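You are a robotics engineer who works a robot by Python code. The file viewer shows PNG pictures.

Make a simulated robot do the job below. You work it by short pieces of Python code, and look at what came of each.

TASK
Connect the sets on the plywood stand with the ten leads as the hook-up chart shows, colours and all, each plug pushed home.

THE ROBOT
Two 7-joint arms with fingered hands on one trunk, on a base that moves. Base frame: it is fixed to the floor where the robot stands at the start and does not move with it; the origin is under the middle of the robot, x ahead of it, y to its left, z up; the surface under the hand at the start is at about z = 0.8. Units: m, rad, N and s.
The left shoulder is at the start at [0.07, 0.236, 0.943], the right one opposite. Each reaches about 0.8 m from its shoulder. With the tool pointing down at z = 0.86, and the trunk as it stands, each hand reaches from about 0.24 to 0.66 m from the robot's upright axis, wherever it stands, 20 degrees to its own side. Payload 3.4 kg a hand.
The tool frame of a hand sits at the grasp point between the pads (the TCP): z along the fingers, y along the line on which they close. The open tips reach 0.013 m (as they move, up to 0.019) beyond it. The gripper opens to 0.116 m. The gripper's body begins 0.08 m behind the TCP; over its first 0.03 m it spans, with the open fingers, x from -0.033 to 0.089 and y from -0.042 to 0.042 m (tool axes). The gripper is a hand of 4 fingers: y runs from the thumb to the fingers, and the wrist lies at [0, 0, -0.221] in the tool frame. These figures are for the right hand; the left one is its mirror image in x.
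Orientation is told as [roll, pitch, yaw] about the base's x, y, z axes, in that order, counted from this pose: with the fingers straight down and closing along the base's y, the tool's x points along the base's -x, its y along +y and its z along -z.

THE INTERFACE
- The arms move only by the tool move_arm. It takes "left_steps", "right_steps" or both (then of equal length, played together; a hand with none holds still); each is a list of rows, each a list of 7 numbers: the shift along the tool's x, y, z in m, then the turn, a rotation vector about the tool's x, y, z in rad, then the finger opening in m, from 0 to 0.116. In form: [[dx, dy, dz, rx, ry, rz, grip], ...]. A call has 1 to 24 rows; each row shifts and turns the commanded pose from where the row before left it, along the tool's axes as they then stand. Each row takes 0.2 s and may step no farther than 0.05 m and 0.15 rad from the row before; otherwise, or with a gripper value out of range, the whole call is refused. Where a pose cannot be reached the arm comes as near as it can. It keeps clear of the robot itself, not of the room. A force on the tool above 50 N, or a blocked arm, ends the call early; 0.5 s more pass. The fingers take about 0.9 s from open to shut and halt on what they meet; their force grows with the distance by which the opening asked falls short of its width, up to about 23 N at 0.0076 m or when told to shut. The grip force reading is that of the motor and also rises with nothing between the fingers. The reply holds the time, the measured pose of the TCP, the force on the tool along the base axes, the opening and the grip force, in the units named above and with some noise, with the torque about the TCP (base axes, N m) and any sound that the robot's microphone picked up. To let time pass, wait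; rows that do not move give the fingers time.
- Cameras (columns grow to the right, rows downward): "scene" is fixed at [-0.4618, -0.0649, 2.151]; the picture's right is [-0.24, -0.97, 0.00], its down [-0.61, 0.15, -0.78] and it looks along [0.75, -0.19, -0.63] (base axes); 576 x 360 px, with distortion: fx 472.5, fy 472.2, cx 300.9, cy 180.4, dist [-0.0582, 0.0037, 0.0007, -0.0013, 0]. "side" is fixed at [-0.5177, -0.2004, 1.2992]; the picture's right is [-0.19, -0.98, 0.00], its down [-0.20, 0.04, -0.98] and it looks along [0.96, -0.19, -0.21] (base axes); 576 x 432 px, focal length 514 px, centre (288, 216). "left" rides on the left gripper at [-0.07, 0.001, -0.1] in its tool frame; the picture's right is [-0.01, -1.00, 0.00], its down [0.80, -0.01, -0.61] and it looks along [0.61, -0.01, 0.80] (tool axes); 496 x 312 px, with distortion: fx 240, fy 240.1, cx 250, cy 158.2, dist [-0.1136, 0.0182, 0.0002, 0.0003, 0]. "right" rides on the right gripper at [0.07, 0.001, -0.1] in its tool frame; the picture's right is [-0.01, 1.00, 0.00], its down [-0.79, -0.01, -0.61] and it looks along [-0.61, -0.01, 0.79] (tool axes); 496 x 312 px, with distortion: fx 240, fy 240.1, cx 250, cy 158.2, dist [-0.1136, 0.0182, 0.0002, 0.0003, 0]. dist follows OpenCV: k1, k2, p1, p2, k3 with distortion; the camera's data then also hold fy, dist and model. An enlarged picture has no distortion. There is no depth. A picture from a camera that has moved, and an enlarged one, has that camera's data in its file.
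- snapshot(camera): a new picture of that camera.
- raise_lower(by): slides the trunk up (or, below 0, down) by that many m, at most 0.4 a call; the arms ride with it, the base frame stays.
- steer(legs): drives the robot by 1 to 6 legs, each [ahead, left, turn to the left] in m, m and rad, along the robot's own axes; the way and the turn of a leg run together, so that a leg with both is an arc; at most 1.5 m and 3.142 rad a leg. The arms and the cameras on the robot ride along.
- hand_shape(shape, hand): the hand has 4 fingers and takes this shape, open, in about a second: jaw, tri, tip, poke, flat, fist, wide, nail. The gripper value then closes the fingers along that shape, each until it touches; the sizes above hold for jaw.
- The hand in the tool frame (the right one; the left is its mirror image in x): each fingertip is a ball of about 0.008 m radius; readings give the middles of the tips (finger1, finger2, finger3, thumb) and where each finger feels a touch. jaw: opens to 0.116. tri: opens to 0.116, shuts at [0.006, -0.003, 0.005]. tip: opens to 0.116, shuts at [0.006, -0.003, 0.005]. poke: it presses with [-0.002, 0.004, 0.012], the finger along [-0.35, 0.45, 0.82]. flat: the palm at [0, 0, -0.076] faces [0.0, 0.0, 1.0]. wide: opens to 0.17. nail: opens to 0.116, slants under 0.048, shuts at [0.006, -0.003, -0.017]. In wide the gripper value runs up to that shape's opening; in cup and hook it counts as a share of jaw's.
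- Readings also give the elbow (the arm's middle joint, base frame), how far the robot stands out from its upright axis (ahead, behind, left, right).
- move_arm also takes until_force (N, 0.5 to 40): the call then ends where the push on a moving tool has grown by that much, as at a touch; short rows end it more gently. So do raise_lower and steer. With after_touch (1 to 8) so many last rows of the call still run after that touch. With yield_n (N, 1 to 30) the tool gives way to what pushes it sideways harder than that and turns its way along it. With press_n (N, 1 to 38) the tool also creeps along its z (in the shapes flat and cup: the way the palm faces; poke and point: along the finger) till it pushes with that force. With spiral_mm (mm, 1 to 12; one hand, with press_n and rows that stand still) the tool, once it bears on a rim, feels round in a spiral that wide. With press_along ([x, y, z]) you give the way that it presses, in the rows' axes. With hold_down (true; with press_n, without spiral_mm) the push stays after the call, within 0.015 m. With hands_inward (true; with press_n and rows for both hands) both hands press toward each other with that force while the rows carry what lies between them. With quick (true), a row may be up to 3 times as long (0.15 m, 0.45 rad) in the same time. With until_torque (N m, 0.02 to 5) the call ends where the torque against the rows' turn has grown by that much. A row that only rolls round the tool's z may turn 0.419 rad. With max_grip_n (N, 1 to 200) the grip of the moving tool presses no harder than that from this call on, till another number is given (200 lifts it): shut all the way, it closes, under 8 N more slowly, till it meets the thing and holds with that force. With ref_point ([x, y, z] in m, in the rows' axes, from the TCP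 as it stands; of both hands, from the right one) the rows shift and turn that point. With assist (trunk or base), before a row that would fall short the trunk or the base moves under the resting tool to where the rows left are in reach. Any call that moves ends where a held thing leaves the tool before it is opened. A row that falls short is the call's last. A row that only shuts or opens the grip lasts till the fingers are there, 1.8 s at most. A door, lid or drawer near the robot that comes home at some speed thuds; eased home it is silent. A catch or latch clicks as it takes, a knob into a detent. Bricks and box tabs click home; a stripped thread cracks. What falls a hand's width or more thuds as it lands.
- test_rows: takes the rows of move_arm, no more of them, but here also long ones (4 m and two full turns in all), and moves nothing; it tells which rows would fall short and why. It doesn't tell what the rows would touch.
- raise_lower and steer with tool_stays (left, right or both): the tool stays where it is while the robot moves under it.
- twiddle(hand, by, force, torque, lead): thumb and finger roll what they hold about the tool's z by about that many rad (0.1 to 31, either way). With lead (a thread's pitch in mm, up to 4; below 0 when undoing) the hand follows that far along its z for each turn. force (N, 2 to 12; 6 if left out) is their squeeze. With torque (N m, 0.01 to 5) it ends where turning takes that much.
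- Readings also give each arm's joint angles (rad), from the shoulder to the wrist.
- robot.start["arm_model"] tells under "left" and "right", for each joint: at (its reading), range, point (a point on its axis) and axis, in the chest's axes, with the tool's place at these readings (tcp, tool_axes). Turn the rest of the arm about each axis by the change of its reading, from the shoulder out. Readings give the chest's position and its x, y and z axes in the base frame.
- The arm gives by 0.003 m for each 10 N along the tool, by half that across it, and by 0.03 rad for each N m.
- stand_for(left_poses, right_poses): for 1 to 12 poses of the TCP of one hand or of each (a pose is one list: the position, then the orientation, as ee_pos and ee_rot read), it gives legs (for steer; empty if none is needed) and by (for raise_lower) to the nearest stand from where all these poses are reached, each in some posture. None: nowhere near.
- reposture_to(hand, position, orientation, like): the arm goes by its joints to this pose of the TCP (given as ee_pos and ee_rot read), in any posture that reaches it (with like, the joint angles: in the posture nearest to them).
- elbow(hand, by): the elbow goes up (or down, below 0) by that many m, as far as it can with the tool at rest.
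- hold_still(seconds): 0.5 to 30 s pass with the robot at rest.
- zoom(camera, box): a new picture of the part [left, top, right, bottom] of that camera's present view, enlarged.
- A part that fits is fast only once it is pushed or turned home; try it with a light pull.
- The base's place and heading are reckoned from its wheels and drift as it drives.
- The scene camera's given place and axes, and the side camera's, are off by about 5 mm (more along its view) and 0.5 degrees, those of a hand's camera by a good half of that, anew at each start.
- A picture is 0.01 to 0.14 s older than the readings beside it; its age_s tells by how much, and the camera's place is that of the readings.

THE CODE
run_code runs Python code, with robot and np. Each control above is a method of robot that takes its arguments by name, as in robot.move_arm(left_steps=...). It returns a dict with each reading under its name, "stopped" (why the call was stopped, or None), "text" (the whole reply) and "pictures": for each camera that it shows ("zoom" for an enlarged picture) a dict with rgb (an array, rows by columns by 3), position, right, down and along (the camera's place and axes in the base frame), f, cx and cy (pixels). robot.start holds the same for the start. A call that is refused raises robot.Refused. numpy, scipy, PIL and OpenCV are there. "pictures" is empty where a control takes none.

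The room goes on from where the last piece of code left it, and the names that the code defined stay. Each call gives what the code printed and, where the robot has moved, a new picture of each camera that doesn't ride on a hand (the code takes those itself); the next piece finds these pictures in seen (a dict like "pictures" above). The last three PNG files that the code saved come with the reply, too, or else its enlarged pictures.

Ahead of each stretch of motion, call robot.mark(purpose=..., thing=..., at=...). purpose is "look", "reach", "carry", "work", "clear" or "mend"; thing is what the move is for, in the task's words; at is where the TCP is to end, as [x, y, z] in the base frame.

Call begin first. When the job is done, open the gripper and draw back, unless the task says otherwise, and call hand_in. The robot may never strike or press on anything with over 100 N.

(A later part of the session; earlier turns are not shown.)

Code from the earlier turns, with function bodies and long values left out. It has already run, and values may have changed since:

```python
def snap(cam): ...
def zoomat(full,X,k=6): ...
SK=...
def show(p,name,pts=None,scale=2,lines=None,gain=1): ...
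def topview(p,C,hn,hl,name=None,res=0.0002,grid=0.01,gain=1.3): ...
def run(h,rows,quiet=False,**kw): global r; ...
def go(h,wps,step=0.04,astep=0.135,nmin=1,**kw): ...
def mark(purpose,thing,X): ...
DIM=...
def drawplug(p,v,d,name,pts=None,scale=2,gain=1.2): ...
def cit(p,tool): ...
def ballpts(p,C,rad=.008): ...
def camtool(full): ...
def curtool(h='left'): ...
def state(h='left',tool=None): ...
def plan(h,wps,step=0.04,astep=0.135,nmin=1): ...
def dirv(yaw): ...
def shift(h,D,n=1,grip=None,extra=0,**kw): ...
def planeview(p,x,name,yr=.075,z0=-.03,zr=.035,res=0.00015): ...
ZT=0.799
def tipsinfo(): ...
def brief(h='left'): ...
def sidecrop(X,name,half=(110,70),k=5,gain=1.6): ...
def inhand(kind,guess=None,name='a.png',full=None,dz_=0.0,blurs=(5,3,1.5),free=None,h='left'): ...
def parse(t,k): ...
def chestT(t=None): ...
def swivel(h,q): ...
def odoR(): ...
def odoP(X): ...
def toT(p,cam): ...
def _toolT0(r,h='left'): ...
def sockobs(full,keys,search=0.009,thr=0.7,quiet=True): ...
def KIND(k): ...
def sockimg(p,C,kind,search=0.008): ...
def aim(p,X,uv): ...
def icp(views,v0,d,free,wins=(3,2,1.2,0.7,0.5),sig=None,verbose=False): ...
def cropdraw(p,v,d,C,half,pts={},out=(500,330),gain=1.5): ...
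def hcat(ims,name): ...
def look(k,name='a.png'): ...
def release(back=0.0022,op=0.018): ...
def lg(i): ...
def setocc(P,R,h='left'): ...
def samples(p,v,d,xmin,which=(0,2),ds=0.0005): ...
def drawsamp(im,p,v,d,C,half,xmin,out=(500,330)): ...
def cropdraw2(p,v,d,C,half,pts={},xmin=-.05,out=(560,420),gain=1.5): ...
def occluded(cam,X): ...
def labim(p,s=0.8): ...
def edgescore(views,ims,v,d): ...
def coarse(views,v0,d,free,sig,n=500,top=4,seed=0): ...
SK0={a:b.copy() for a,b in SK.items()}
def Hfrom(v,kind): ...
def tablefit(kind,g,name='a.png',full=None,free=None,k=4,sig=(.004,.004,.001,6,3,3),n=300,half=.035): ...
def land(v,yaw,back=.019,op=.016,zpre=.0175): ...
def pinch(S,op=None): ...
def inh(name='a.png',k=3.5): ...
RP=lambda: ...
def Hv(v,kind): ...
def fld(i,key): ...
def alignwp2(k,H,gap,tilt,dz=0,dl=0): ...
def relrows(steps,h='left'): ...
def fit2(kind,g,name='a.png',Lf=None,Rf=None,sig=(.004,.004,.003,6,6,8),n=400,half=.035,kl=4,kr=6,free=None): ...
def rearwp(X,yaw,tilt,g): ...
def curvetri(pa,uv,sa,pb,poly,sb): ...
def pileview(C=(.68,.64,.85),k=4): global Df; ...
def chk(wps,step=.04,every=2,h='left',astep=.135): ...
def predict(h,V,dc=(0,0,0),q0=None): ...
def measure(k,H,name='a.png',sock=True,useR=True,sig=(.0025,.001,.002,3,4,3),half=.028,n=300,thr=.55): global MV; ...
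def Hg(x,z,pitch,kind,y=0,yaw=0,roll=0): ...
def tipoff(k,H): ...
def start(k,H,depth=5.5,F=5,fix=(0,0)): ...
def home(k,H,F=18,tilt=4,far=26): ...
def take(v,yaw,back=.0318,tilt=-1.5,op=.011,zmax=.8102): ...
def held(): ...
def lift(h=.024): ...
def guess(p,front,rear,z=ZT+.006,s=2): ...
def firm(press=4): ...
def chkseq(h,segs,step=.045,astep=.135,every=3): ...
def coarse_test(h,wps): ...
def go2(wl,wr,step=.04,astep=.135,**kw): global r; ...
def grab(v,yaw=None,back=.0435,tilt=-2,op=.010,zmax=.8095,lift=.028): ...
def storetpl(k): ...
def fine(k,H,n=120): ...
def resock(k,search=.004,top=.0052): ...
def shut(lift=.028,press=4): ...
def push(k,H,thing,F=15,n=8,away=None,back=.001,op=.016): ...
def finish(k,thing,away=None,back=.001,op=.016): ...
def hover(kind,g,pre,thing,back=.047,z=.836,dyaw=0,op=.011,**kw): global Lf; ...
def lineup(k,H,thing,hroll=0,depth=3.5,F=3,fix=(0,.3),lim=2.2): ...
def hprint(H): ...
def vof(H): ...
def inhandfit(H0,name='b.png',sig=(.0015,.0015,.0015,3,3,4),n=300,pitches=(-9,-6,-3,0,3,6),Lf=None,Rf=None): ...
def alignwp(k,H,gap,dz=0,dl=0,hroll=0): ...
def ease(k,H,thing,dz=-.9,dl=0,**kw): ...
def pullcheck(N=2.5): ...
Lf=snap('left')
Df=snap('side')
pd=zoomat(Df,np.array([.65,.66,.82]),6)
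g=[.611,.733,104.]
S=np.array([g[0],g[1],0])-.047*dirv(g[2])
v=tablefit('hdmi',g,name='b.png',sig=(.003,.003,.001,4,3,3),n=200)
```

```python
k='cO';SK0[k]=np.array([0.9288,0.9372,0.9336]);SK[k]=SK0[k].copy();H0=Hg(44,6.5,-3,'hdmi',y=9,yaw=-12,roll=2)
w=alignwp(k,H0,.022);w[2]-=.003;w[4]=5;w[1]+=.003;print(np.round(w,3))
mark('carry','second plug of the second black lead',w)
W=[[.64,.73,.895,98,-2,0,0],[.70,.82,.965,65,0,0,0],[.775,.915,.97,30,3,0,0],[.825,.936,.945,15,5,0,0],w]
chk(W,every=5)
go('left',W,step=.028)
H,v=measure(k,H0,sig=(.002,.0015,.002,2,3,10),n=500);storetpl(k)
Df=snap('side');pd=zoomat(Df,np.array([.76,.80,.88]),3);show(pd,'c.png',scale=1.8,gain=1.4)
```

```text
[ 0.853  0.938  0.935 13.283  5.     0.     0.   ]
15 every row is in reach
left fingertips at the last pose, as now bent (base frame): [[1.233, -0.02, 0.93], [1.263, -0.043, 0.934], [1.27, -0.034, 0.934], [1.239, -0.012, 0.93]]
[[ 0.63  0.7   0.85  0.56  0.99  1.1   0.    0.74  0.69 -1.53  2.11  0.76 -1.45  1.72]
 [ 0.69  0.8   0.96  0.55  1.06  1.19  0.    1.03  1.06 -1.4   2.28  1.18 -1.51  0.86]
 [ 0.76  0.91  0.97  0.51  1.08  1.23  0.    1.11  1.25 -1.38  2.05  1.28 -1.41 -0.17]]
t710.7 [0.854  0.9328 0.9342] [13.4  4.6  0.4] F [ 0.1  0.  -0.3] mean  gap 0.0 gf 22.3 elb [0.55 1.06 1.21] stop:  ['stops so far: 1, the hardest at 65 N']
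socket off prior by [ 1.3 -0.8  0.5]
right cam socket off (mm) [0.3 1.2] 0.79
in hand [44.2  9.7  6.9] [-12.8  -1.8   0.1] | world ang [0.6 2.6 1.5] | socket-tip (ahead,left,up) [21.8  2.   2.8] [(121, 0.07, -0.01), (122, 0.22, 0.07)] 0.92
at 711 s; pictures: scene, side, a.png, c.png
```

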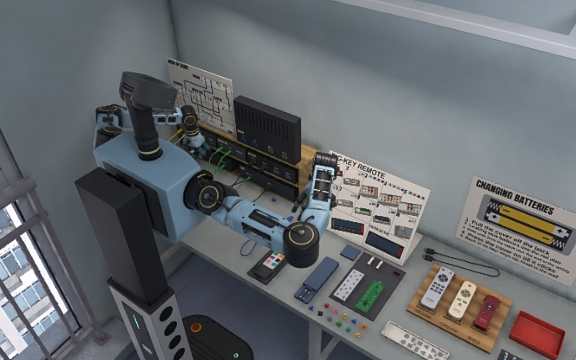

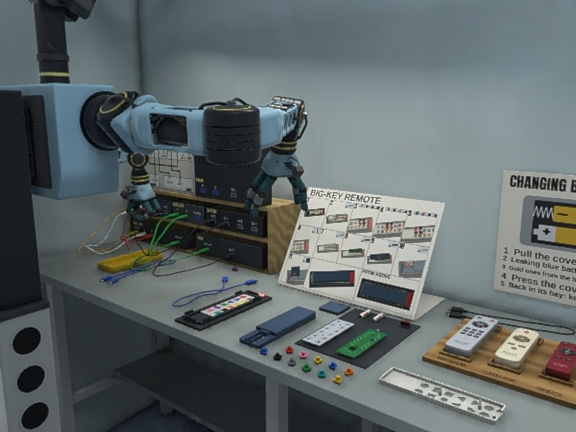

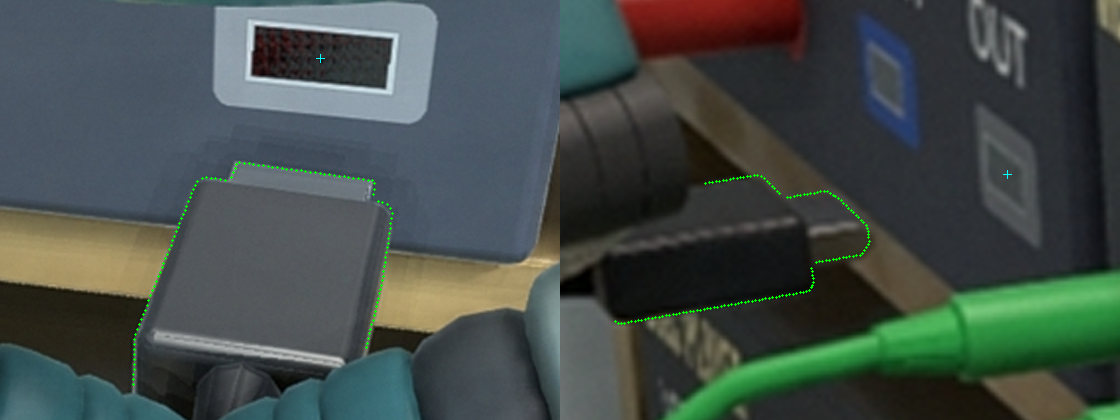

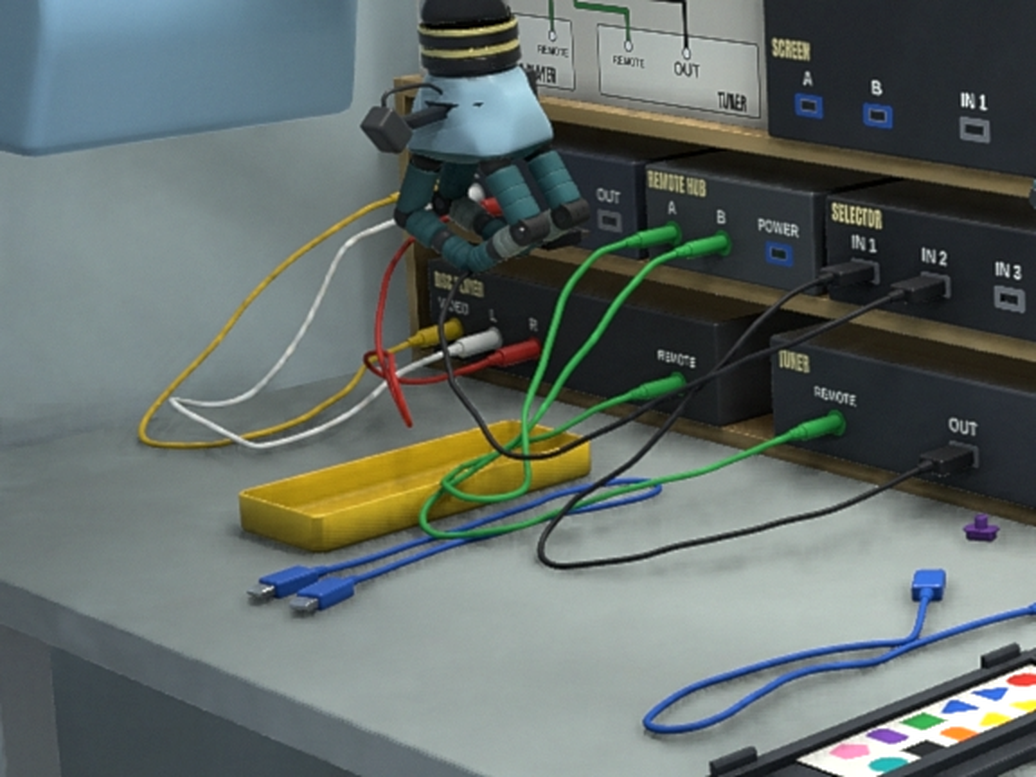

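```python
H=lineup(k,H,'second plug of the second black lead',depth=4,F=4,fix=(0,.4))
```

```text
t711.9 [0.8722 0.9358 0.9382] [14.1  1.8 -0.2] F [0.1 0.2 0.2] mean  gap 0.0 gf 22.5 elb [0.57 1.05 1.21] stop:  ['stops so far: 1, the hardest at 65 N']
socket re-found, moved [-0.6  1.7 -0.6] 0.93
in hand [43.9  9.8  6.6] [-12.6  -2.    1. ] | world ang [ 1.5 -0.2  1.2] | socket-tip (ahead,left,up) [3.4 0.7 0.5] [(117, 0.1, -0.05), (113, 0.22, -0.09)] 0.79
before start [3.4 0.7 0.5] -0.2
t713.7 [0.8765 0.937  0.9389] [14.1  1.8 -0.1] F [-2.  -0.1  0. ] mean  gap 0.0 gf 18.2 elb [0.57 1.05 1.2 ] stop: stopped in row 4 (left hand): the force on the tool changed by as much as was asked; the c ['stops so far: 1, the hardest at 65 N']
after start [-0.9 -0.4 -0.1] -0.3
   tips [[-0.0188, 0.0066, -0.0155], [0.019, 0.0062, -0.017], [0.0191, -0.0042, -0.0164], [-0.0185, -0.0052, -0.0157]] touch None
at 714 s; pictures: scene, side, a.png, b.png
```

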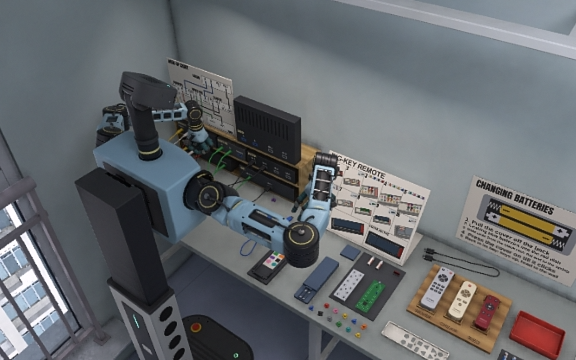

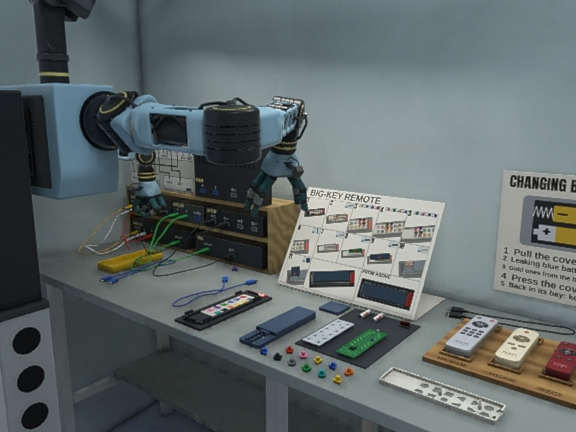

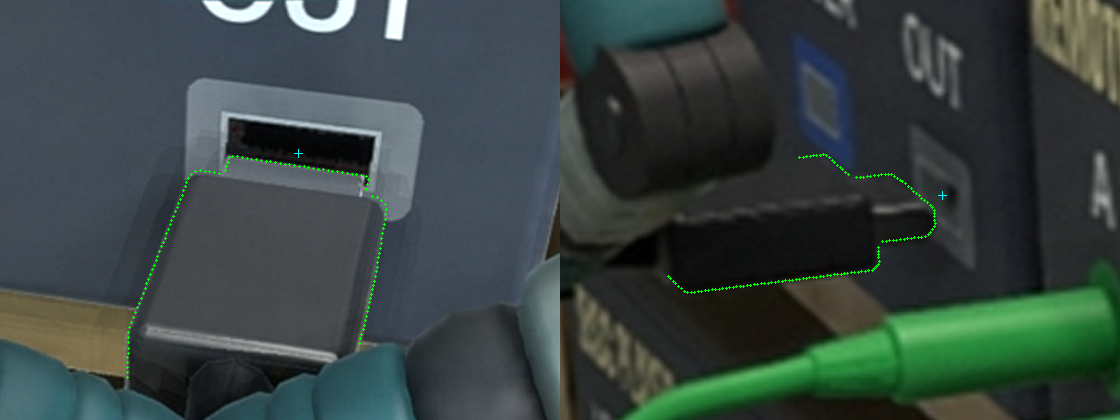

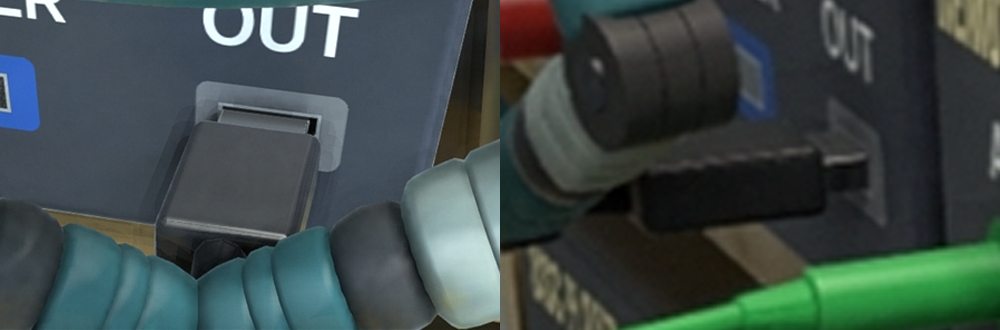

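```python
run('left',relrows([(0,-.9,-.2,0),(1,0,0,0),(1,0,0,0)]),until_force=4);print(tipoff(k,H));look(k,'b.png')
ease(k,H,'second plug of the second black lead',dz=-.2,dl=0)
```

```text
t714.9 [0.8792 0.9361 0.9385] [14.1  1.9 -0. ] F [-3.8  0.1 -0.6] mean  gap 0.0 gf 22.3 elb [0.57 1.05 1.2 ] stop:  ['stops so far: 1, the hardest at 65 N']
(array([-3.606 ,  0.5067,  0.1833]), np.float64(-0.1409075797488844))
t716.2 [0.8821 0.9365 0.9392] [14.1  1.8 -0.1] F [-10.1  -0.7   0. ] mean  gap 0.0 gf 21.7 elb [0.57 1.04 1.2 ] stop:  ['stops so far: 1, the hardest at 65 N']
[-6.4  0.3 -0.5]
t717.9 [0.8884 0.9352 0.939 ] [14.2  2.  -0.1] F [-20.2  -2.5   0.7] mean  gap 0.0 gf 5.9 elb [0.58 1.04 1.2 ] stop:  ['heard: snap', 'stops so far: 1, the hardest at 65 N']
(array([-12.734 ,   1.6889,  -0.4588]), np.float64(-0.039346725888732476))
pull 2.5 N, hand back 2.2 mm None []
at 728 s; pictures: scene, side, b.png, c.png
```

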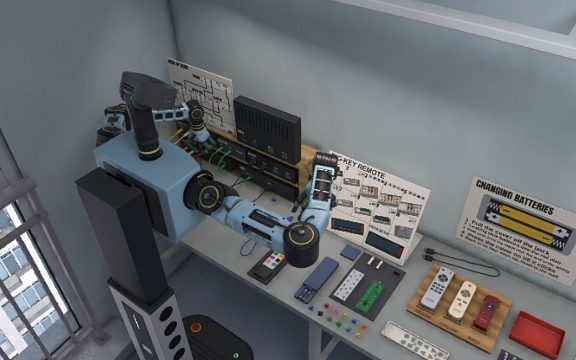

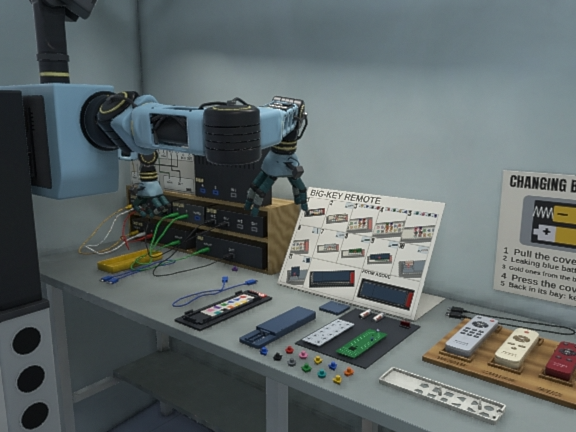

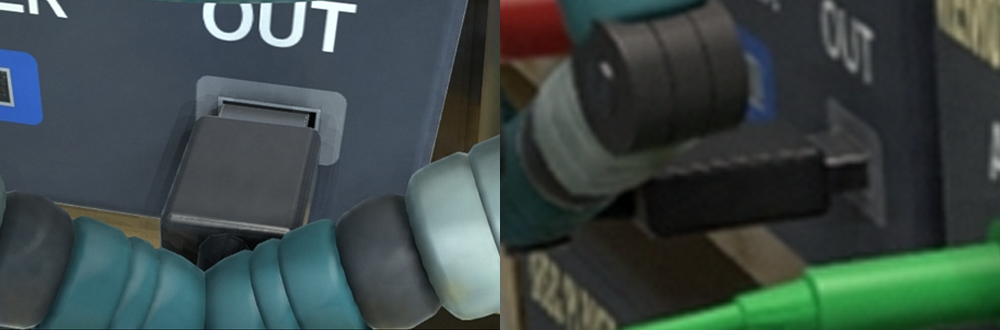

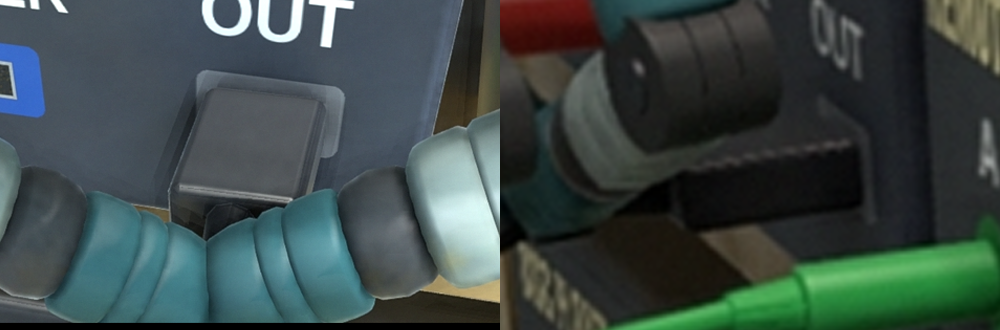

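```python
Df=snap('side');show(zoomat(Df,np.array([.98,.97,1.13]),5),'c.png',scale=1.8,gain=1.3)
Rf=snap('right');pr=zoomat(Rf,np.array([.81,.50,.805]),3.5);show(pr,'a.png',scale=2,gain=1.2)
topview(pr,np.array([.81,.50,ZT+.005]),.08,.08,'b.png',res=.0002,gain=1.2)
```

```text
at 728 s; pictures: c.png, a.png, b.png
```

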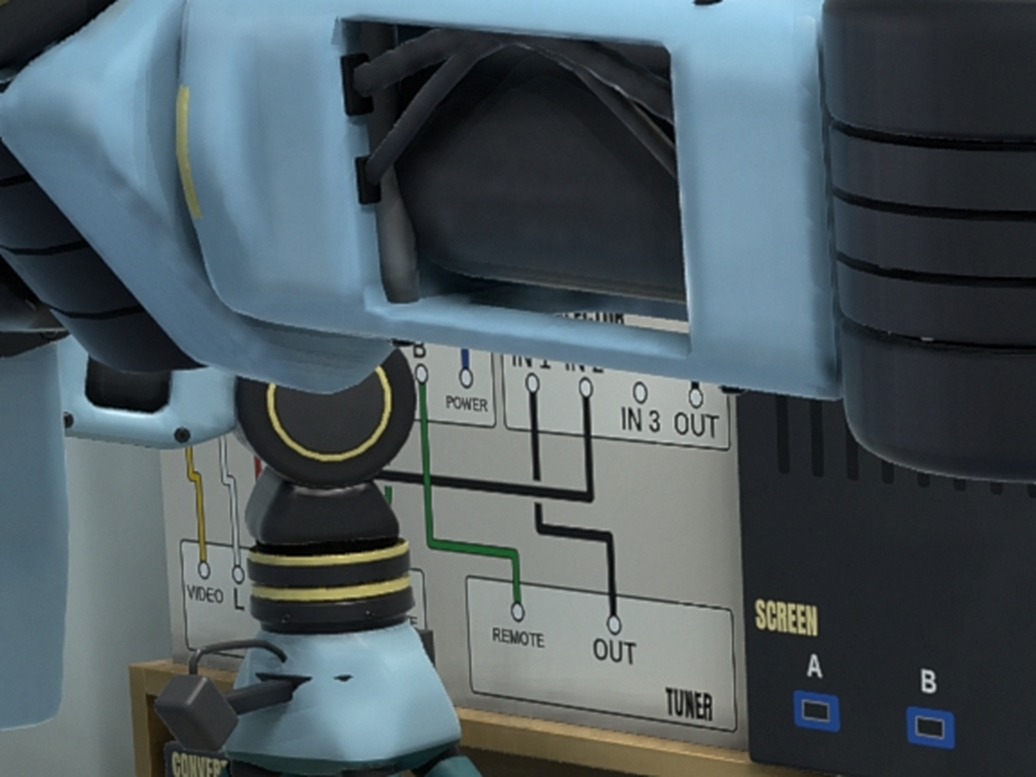

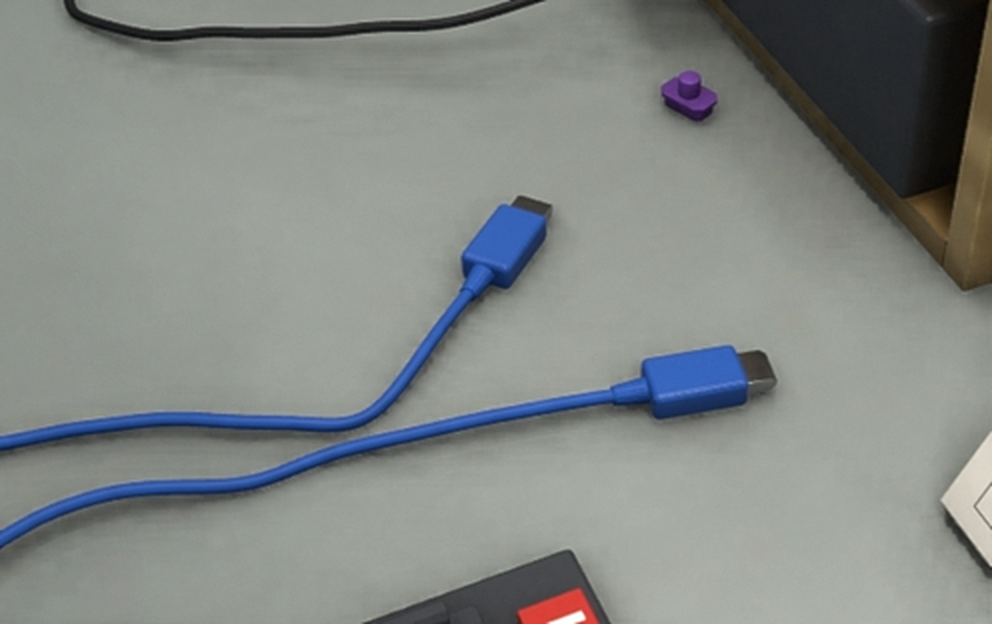

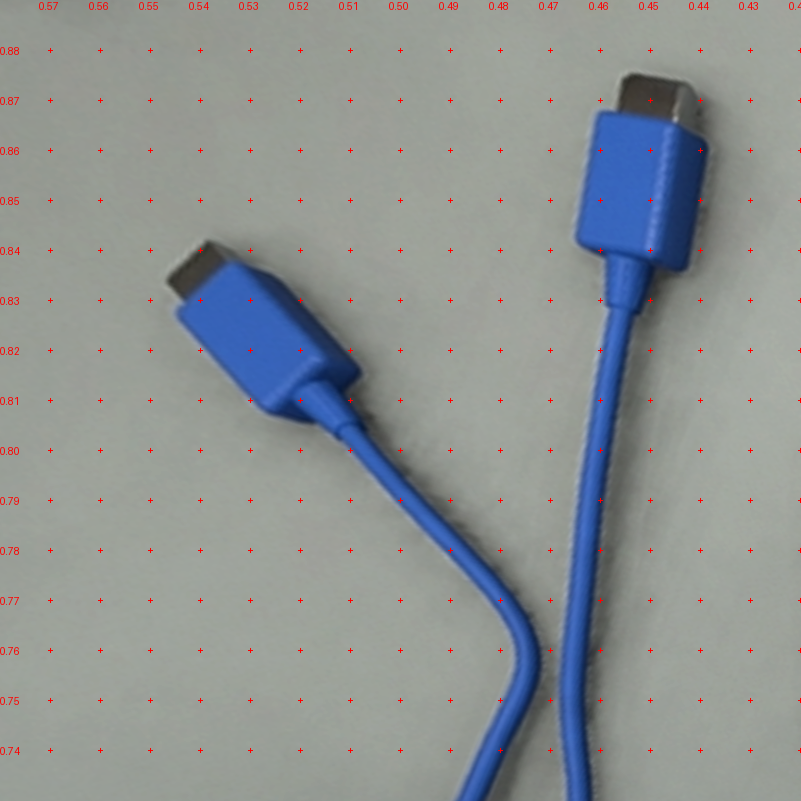

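```python
DIM['usb'].update(L=.0265,w=.008,h=.0047,Lt=.009,wt=.006,ht=.002,Lr=.0105)
v=hover('usb',[.831,.535,42.],[[.878,.934,.968,14,2,0,.016],[.80,.88,.995,18,0,0,.013],[.76,.62,.975,35,-2,0,.011],[.785,.515,.90,42,-2,0,.010]],'first blue plug',op=.009)
Sf=snap('scene');show(zoomat(Sf,np.array([.98,.97,1.13]),6),'c.png',scale=2,gain=1.3)
```

```text
t732.4 [0.795  0.5042 0.8374] [41.8 -2.   0.1] F [-0.6 -0.2  0.7] mean  gap 0.0089 gf 0.1 elb [0.63 0.75 1.13] stop:  ['stops so far: 1, the hardest at 65 N']
on table [ 0.8287  0.5331  0.8037 42.1086  0.      0.    ] [(102, 0.08, -0.03)] 0.69
at 732 s; pictures: scene, side, b.png, a.png, c.png
```

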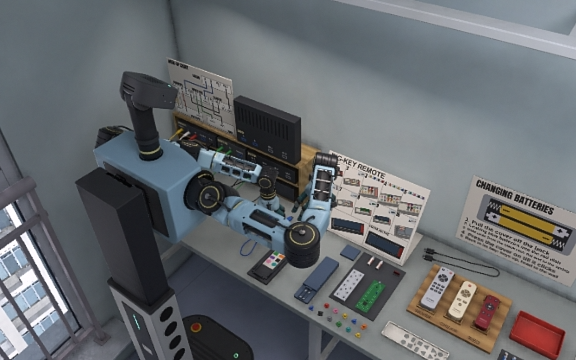

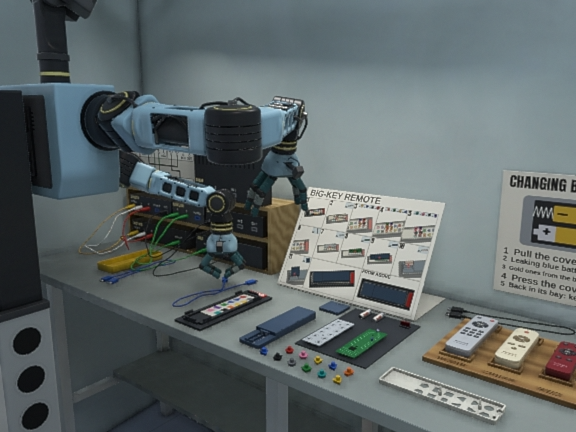

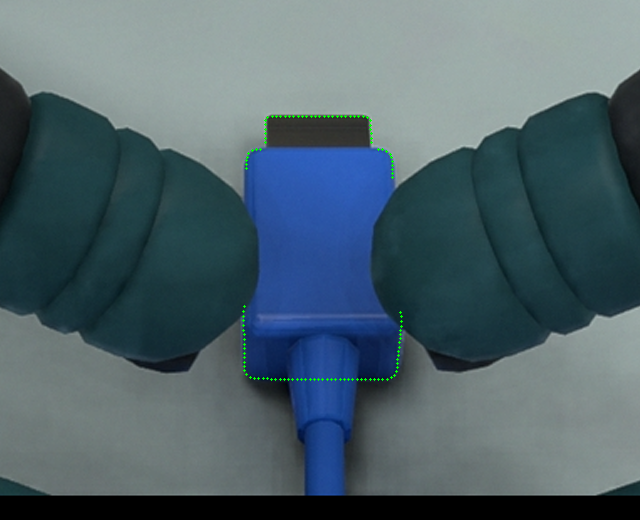

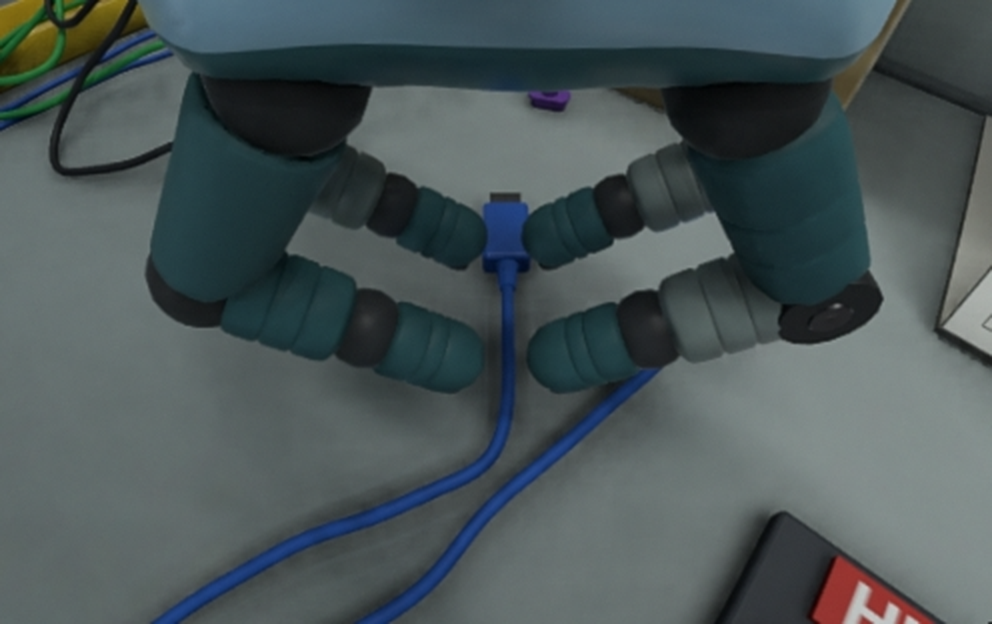

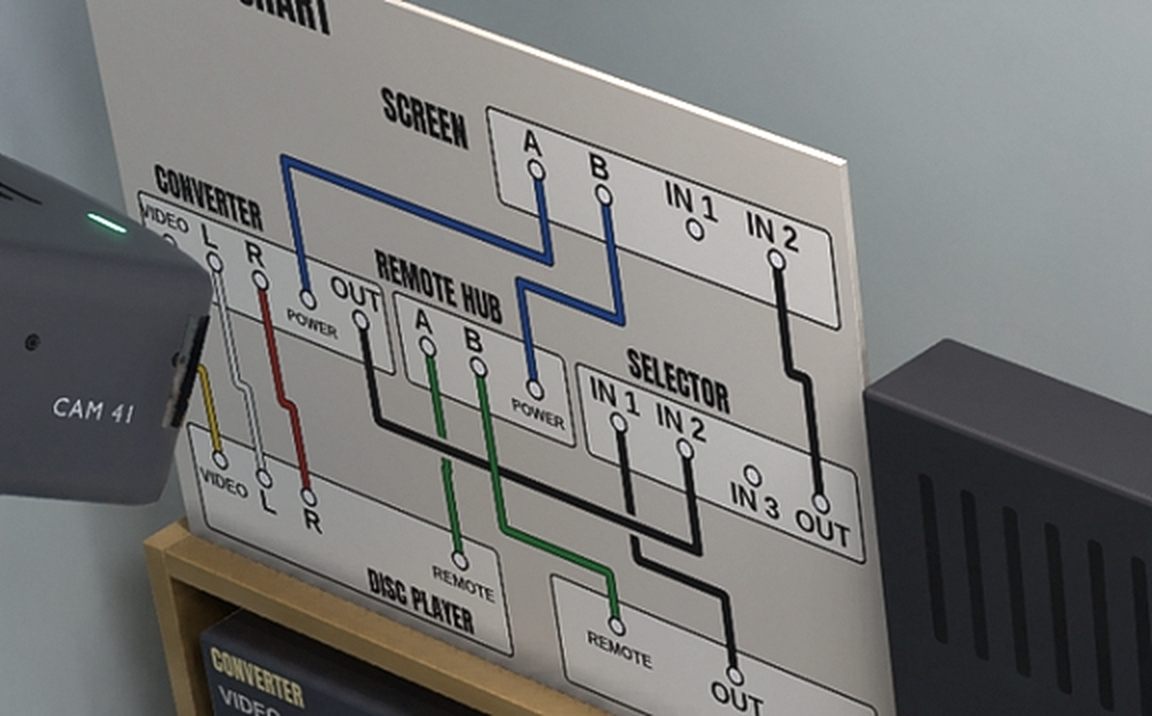

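```python
if grab(v,yaw=v[3]+.5,back=.0445,op=.009,zmax=.8102):
    shut()
    k='SB';SK0[k]=np.array([0.9348,0.682,1.0292]);SK[k]=SK0[k].copy();H0=Hg(44,6.5,-3,'usb',y=8,yaw=-11,roll=3)
    w=alignwp(k,H0,.022);w[2]-=.002;w[4]=5;w[1]+=.001;print(np.round(w,3))
    W=[[.785,.53,.90,36,0,0,0],[.79,.61,1.0,22,3,0,0],[.83,.675,1.033,13,5,0,0],w];chk(W,every=4)
```

```text
t735.1 [0.7957 0.5006 0.8071] [42.5 -2.1 -0.4] F [ 0.6 -0.1  0.6] mean  gap 0.009 gf 0.0 elb [0.62 0.74 1.12] stop: stopped in row 6 (left hand): the force on the tool changed by as much as was asked; the c ['stops so far: 1, the hardest at 65 N']
   tips [[-0.0196, 0.0124, -0.0166], [0.0187, 0.0128, -0.0178], [0.0186, -0.0118, -0.0177], [-0.0188, -0.0124, -0.0169]] touch [None, None, [0.0227, -0.0097, -0.0089], None]
t736.5 [0.7941 0.5028 0.8093] [42.5 -2.2 -0.4] F [-0.7  1.3  3.5] mean [-0.   1.2  4.7] gap 0.0004 gf 21.8 elb [0.62 0.74 1.12] stop:  ['stops so far: 1, the hardest at 65 N']
t738.1 [0.7949 0.5032 0.8336] [42.6 -2.1 -0.4] F [0.4 0.2 0.3] mean  gap 0.0004 gf 22.1 elb [0.63 0.75 1.13] stop:  ['stops so far: 1, the hardest at 65 N']
   tips [[-0.0187, 0.0054, -0.0165], [0.0187, 0.0067, -0.0175], [0.0191, -0.0046, -0.0168], [-0.0192, -0.0034, -0.0158]] touch None
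[ 0.859  0.681  1.031 12.285  5.     0.     0.   ]
10 every row is in reach
left fingertips at the last pose, as now bent (base frame): [[1.042, -0.189, 1.03], [1.072, -0.211, 1.034], [1.078, -0.203, 1.034], [1.048, -0.181, 1.03]]
[[ 0.79  0.51  0.85  0.64  0.76  1.13  0.    1.01 -0.17 -1.53  0.95  1.07 -1.35  0.29]
 [ 0.79  0.58  0.97  0.67  0.86  1.17  0.    1.19  0.18 -1.46  1.57  1.17 -1.62  0.23]
 [ 0.84  0.68  1.03  0.66  0.94  1.21  0.    1.31  0.48 -1.37  1.69  1.27 -1.65 -0.2 ]]
at 738 s; pictures: scene, side, a.png
```

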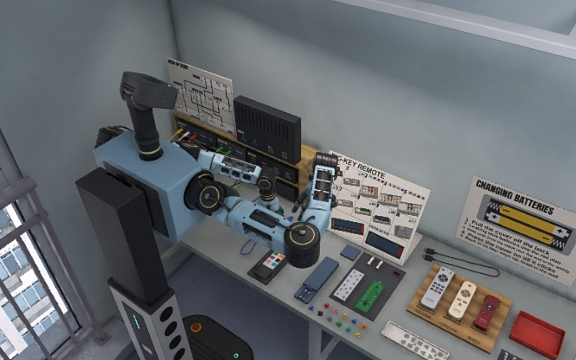

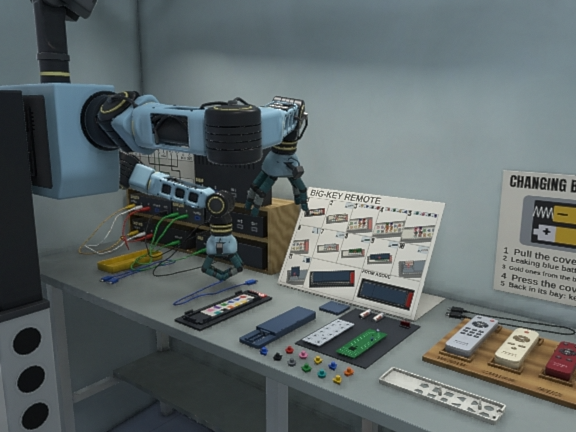

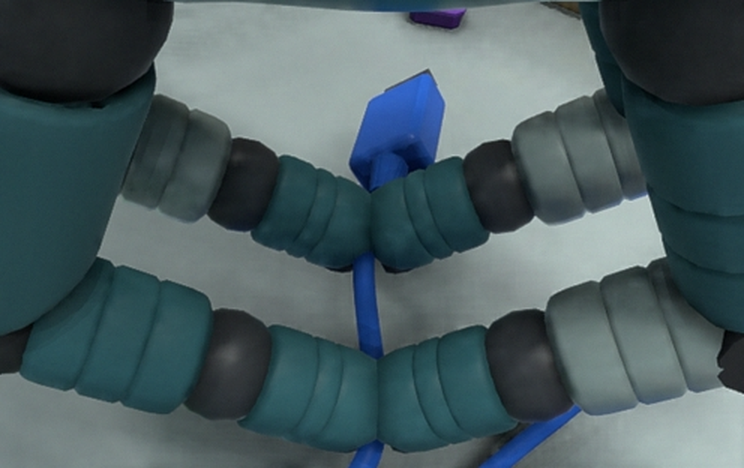

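```python
H=inhandfit(Hg(44,7,-4,'usb',y=8,yaw=-11,roll=-38),sig=(.0015,.0015,.0015,3,3,8))
```

```text
in hand [43.9  8.9  5.4] [ -9.9  -5.3 -33.2]
[  0.8331   0.5261   0.8267  32.6011  -7.283  -33.9853] [(113, 0.05, 0.04), (54, 0.15, -0.15)] 1.2 right shift mm -5.7 1.4
at 738 s; pictures: b.png
```

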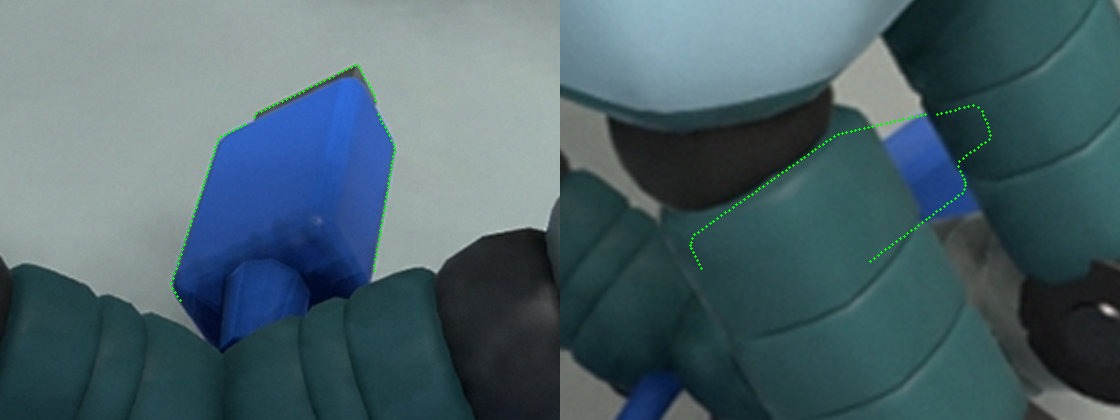

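```python
mark('carry','first blue plug',w)
w[0]-=.004;go('left',W,step=.028)
Lf=snap('left');show(zoomat(Lf,state()[0]+[.045,0,0],2.5),'b.png',scale=1.6,gain=1.3)
H,v=measure(k,H,sig=(.002,.0015,.002,2,3,20),n=700);storetpl(k)
Df=snap('side');pd=zoomat(Df,np.array([.78,.60,.90]),3);show(pd,'c.png',scale=1.8,gain=1.4)
```

```text
t741.4 [0.8536 0.6789 1.0333] [12.2  4.7  0.2] F [-0.2  0.3 -0.3] mean  gap 0.0004 gf 22.3 elb [0.66 0.93 1.21] stop:  ['stops so far: 1, the hardest at 65 N']
socket off prior by [ 0.9 -1.1 -0.3]
right cam socket off (mm) [0.9 1.1] 0.88
in hand [46.3  8.5  8.9] [ -9.8  -6.4 -89.8] | world ang [  2.5  -1.7 -88.7] | socket-tip (ahead,left,up) [25.6 -0.6  1. ] [(116, 0.07, -0.05), (110, 0.15, -0.04)] 1.37
at 741 s; pictures: scene, side, b.png, a.png, c.png
```

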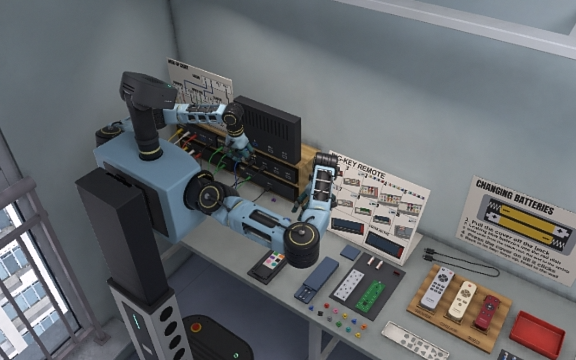

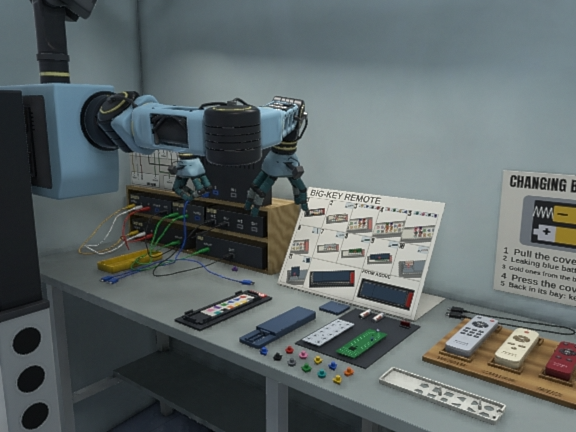

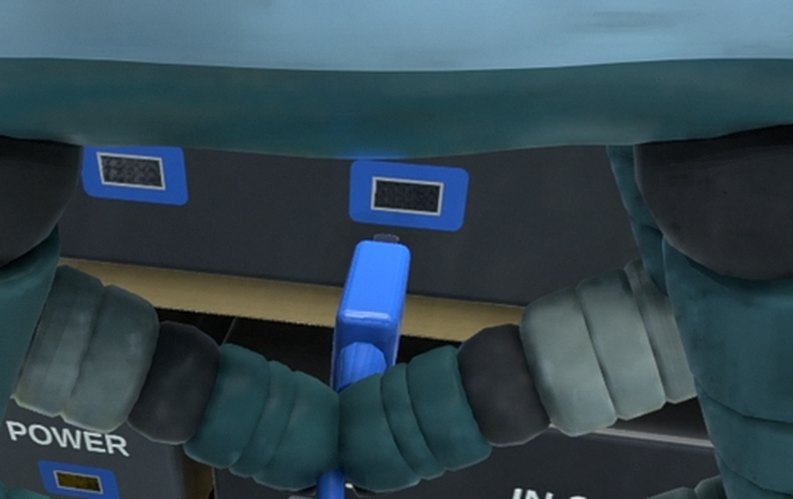

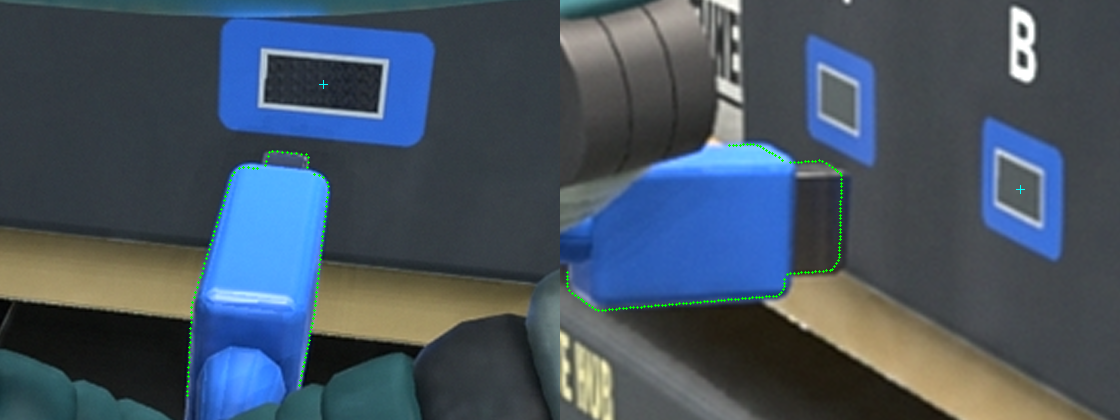

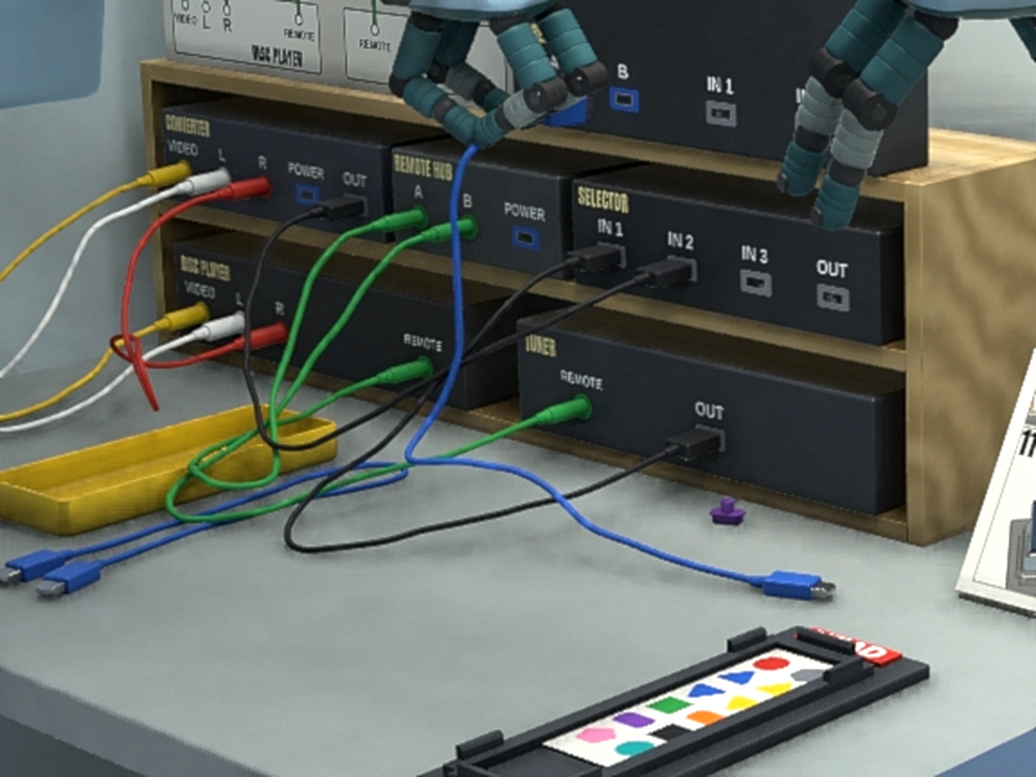

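```python
mark('mend','first blue plug',[.77,.535,.81])
go('left',[[.81,.63,1.0,16,2,0,0],[.78,.56,.905,20,0,0,0],[.768,.537,.826,22,-2,0,0]],step=.028)
inh('a.png',1.5)
Rf=snap('right');pr=zoomat(Rf,np.array([.75,.53,.81]),2.6);show(pr,'b.png',scale=2,gain=1.2)
```

```text
t744.5 [0.7702 0.5381 0.8249] [22.  -1.8  0.2] F [ 0.4 -0.2  0.5] mean  gap 0.0004 gf 21.8 elb [0.64 0.8  1.11] stop:  ['stops so far: 1, the hardest at 65 N']
at 745 s; pictures: scene, side, a.png, b.png
```

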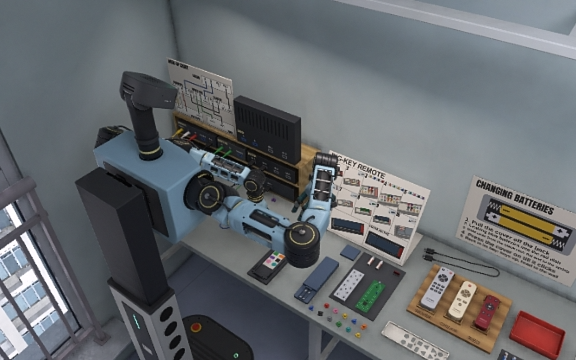

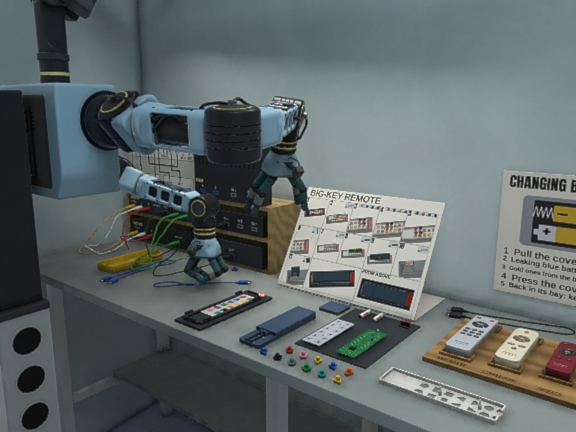

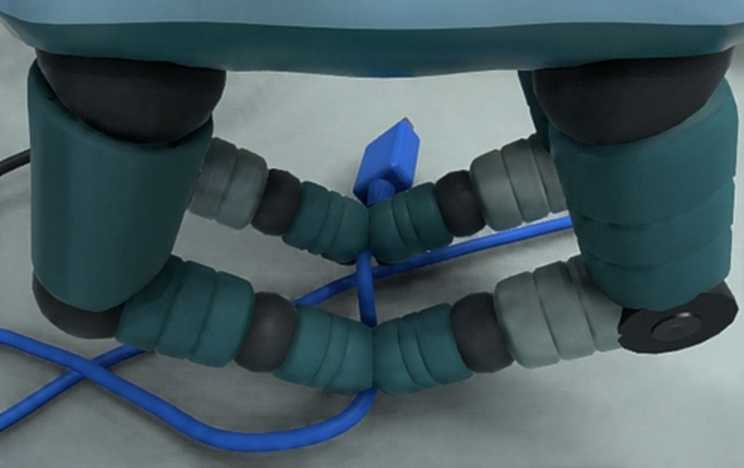

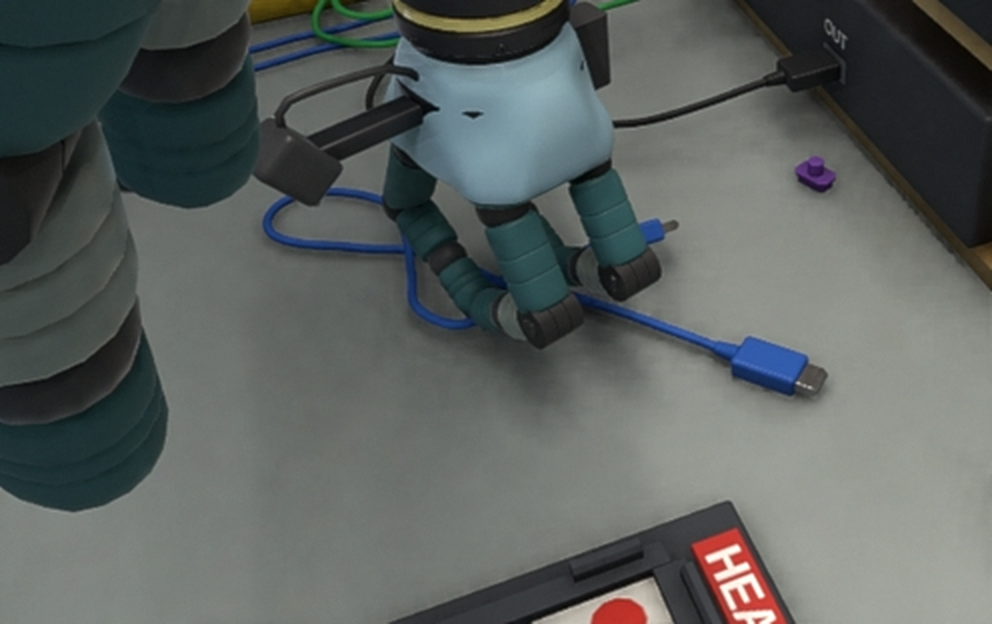

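```python
go('left',[[.785,.56,.832,20,-2,0,0],[.807,.574,.821,18,-2,0,0]],step=.015)
inh('a.png',1.5)
Rf=snap('right');pr=zoomat(Rf,np.array([.75,.55,.81]),2.6);show(pr,'b.png',scale=2,gain=1.2)
```

```text
t746.0 [0.8054 0.5729 0.821 ] [18.2 -1.8 -0.1] F [-0.3 -0.1 -0.2] mean  gap 0.0004 gf 21.9 elb [0.64 0.82 1.12] stop:  ['stops so far: 1, the hardest at 65 N']
at 746 s; pictures: scene, side, a.png, b.png
```

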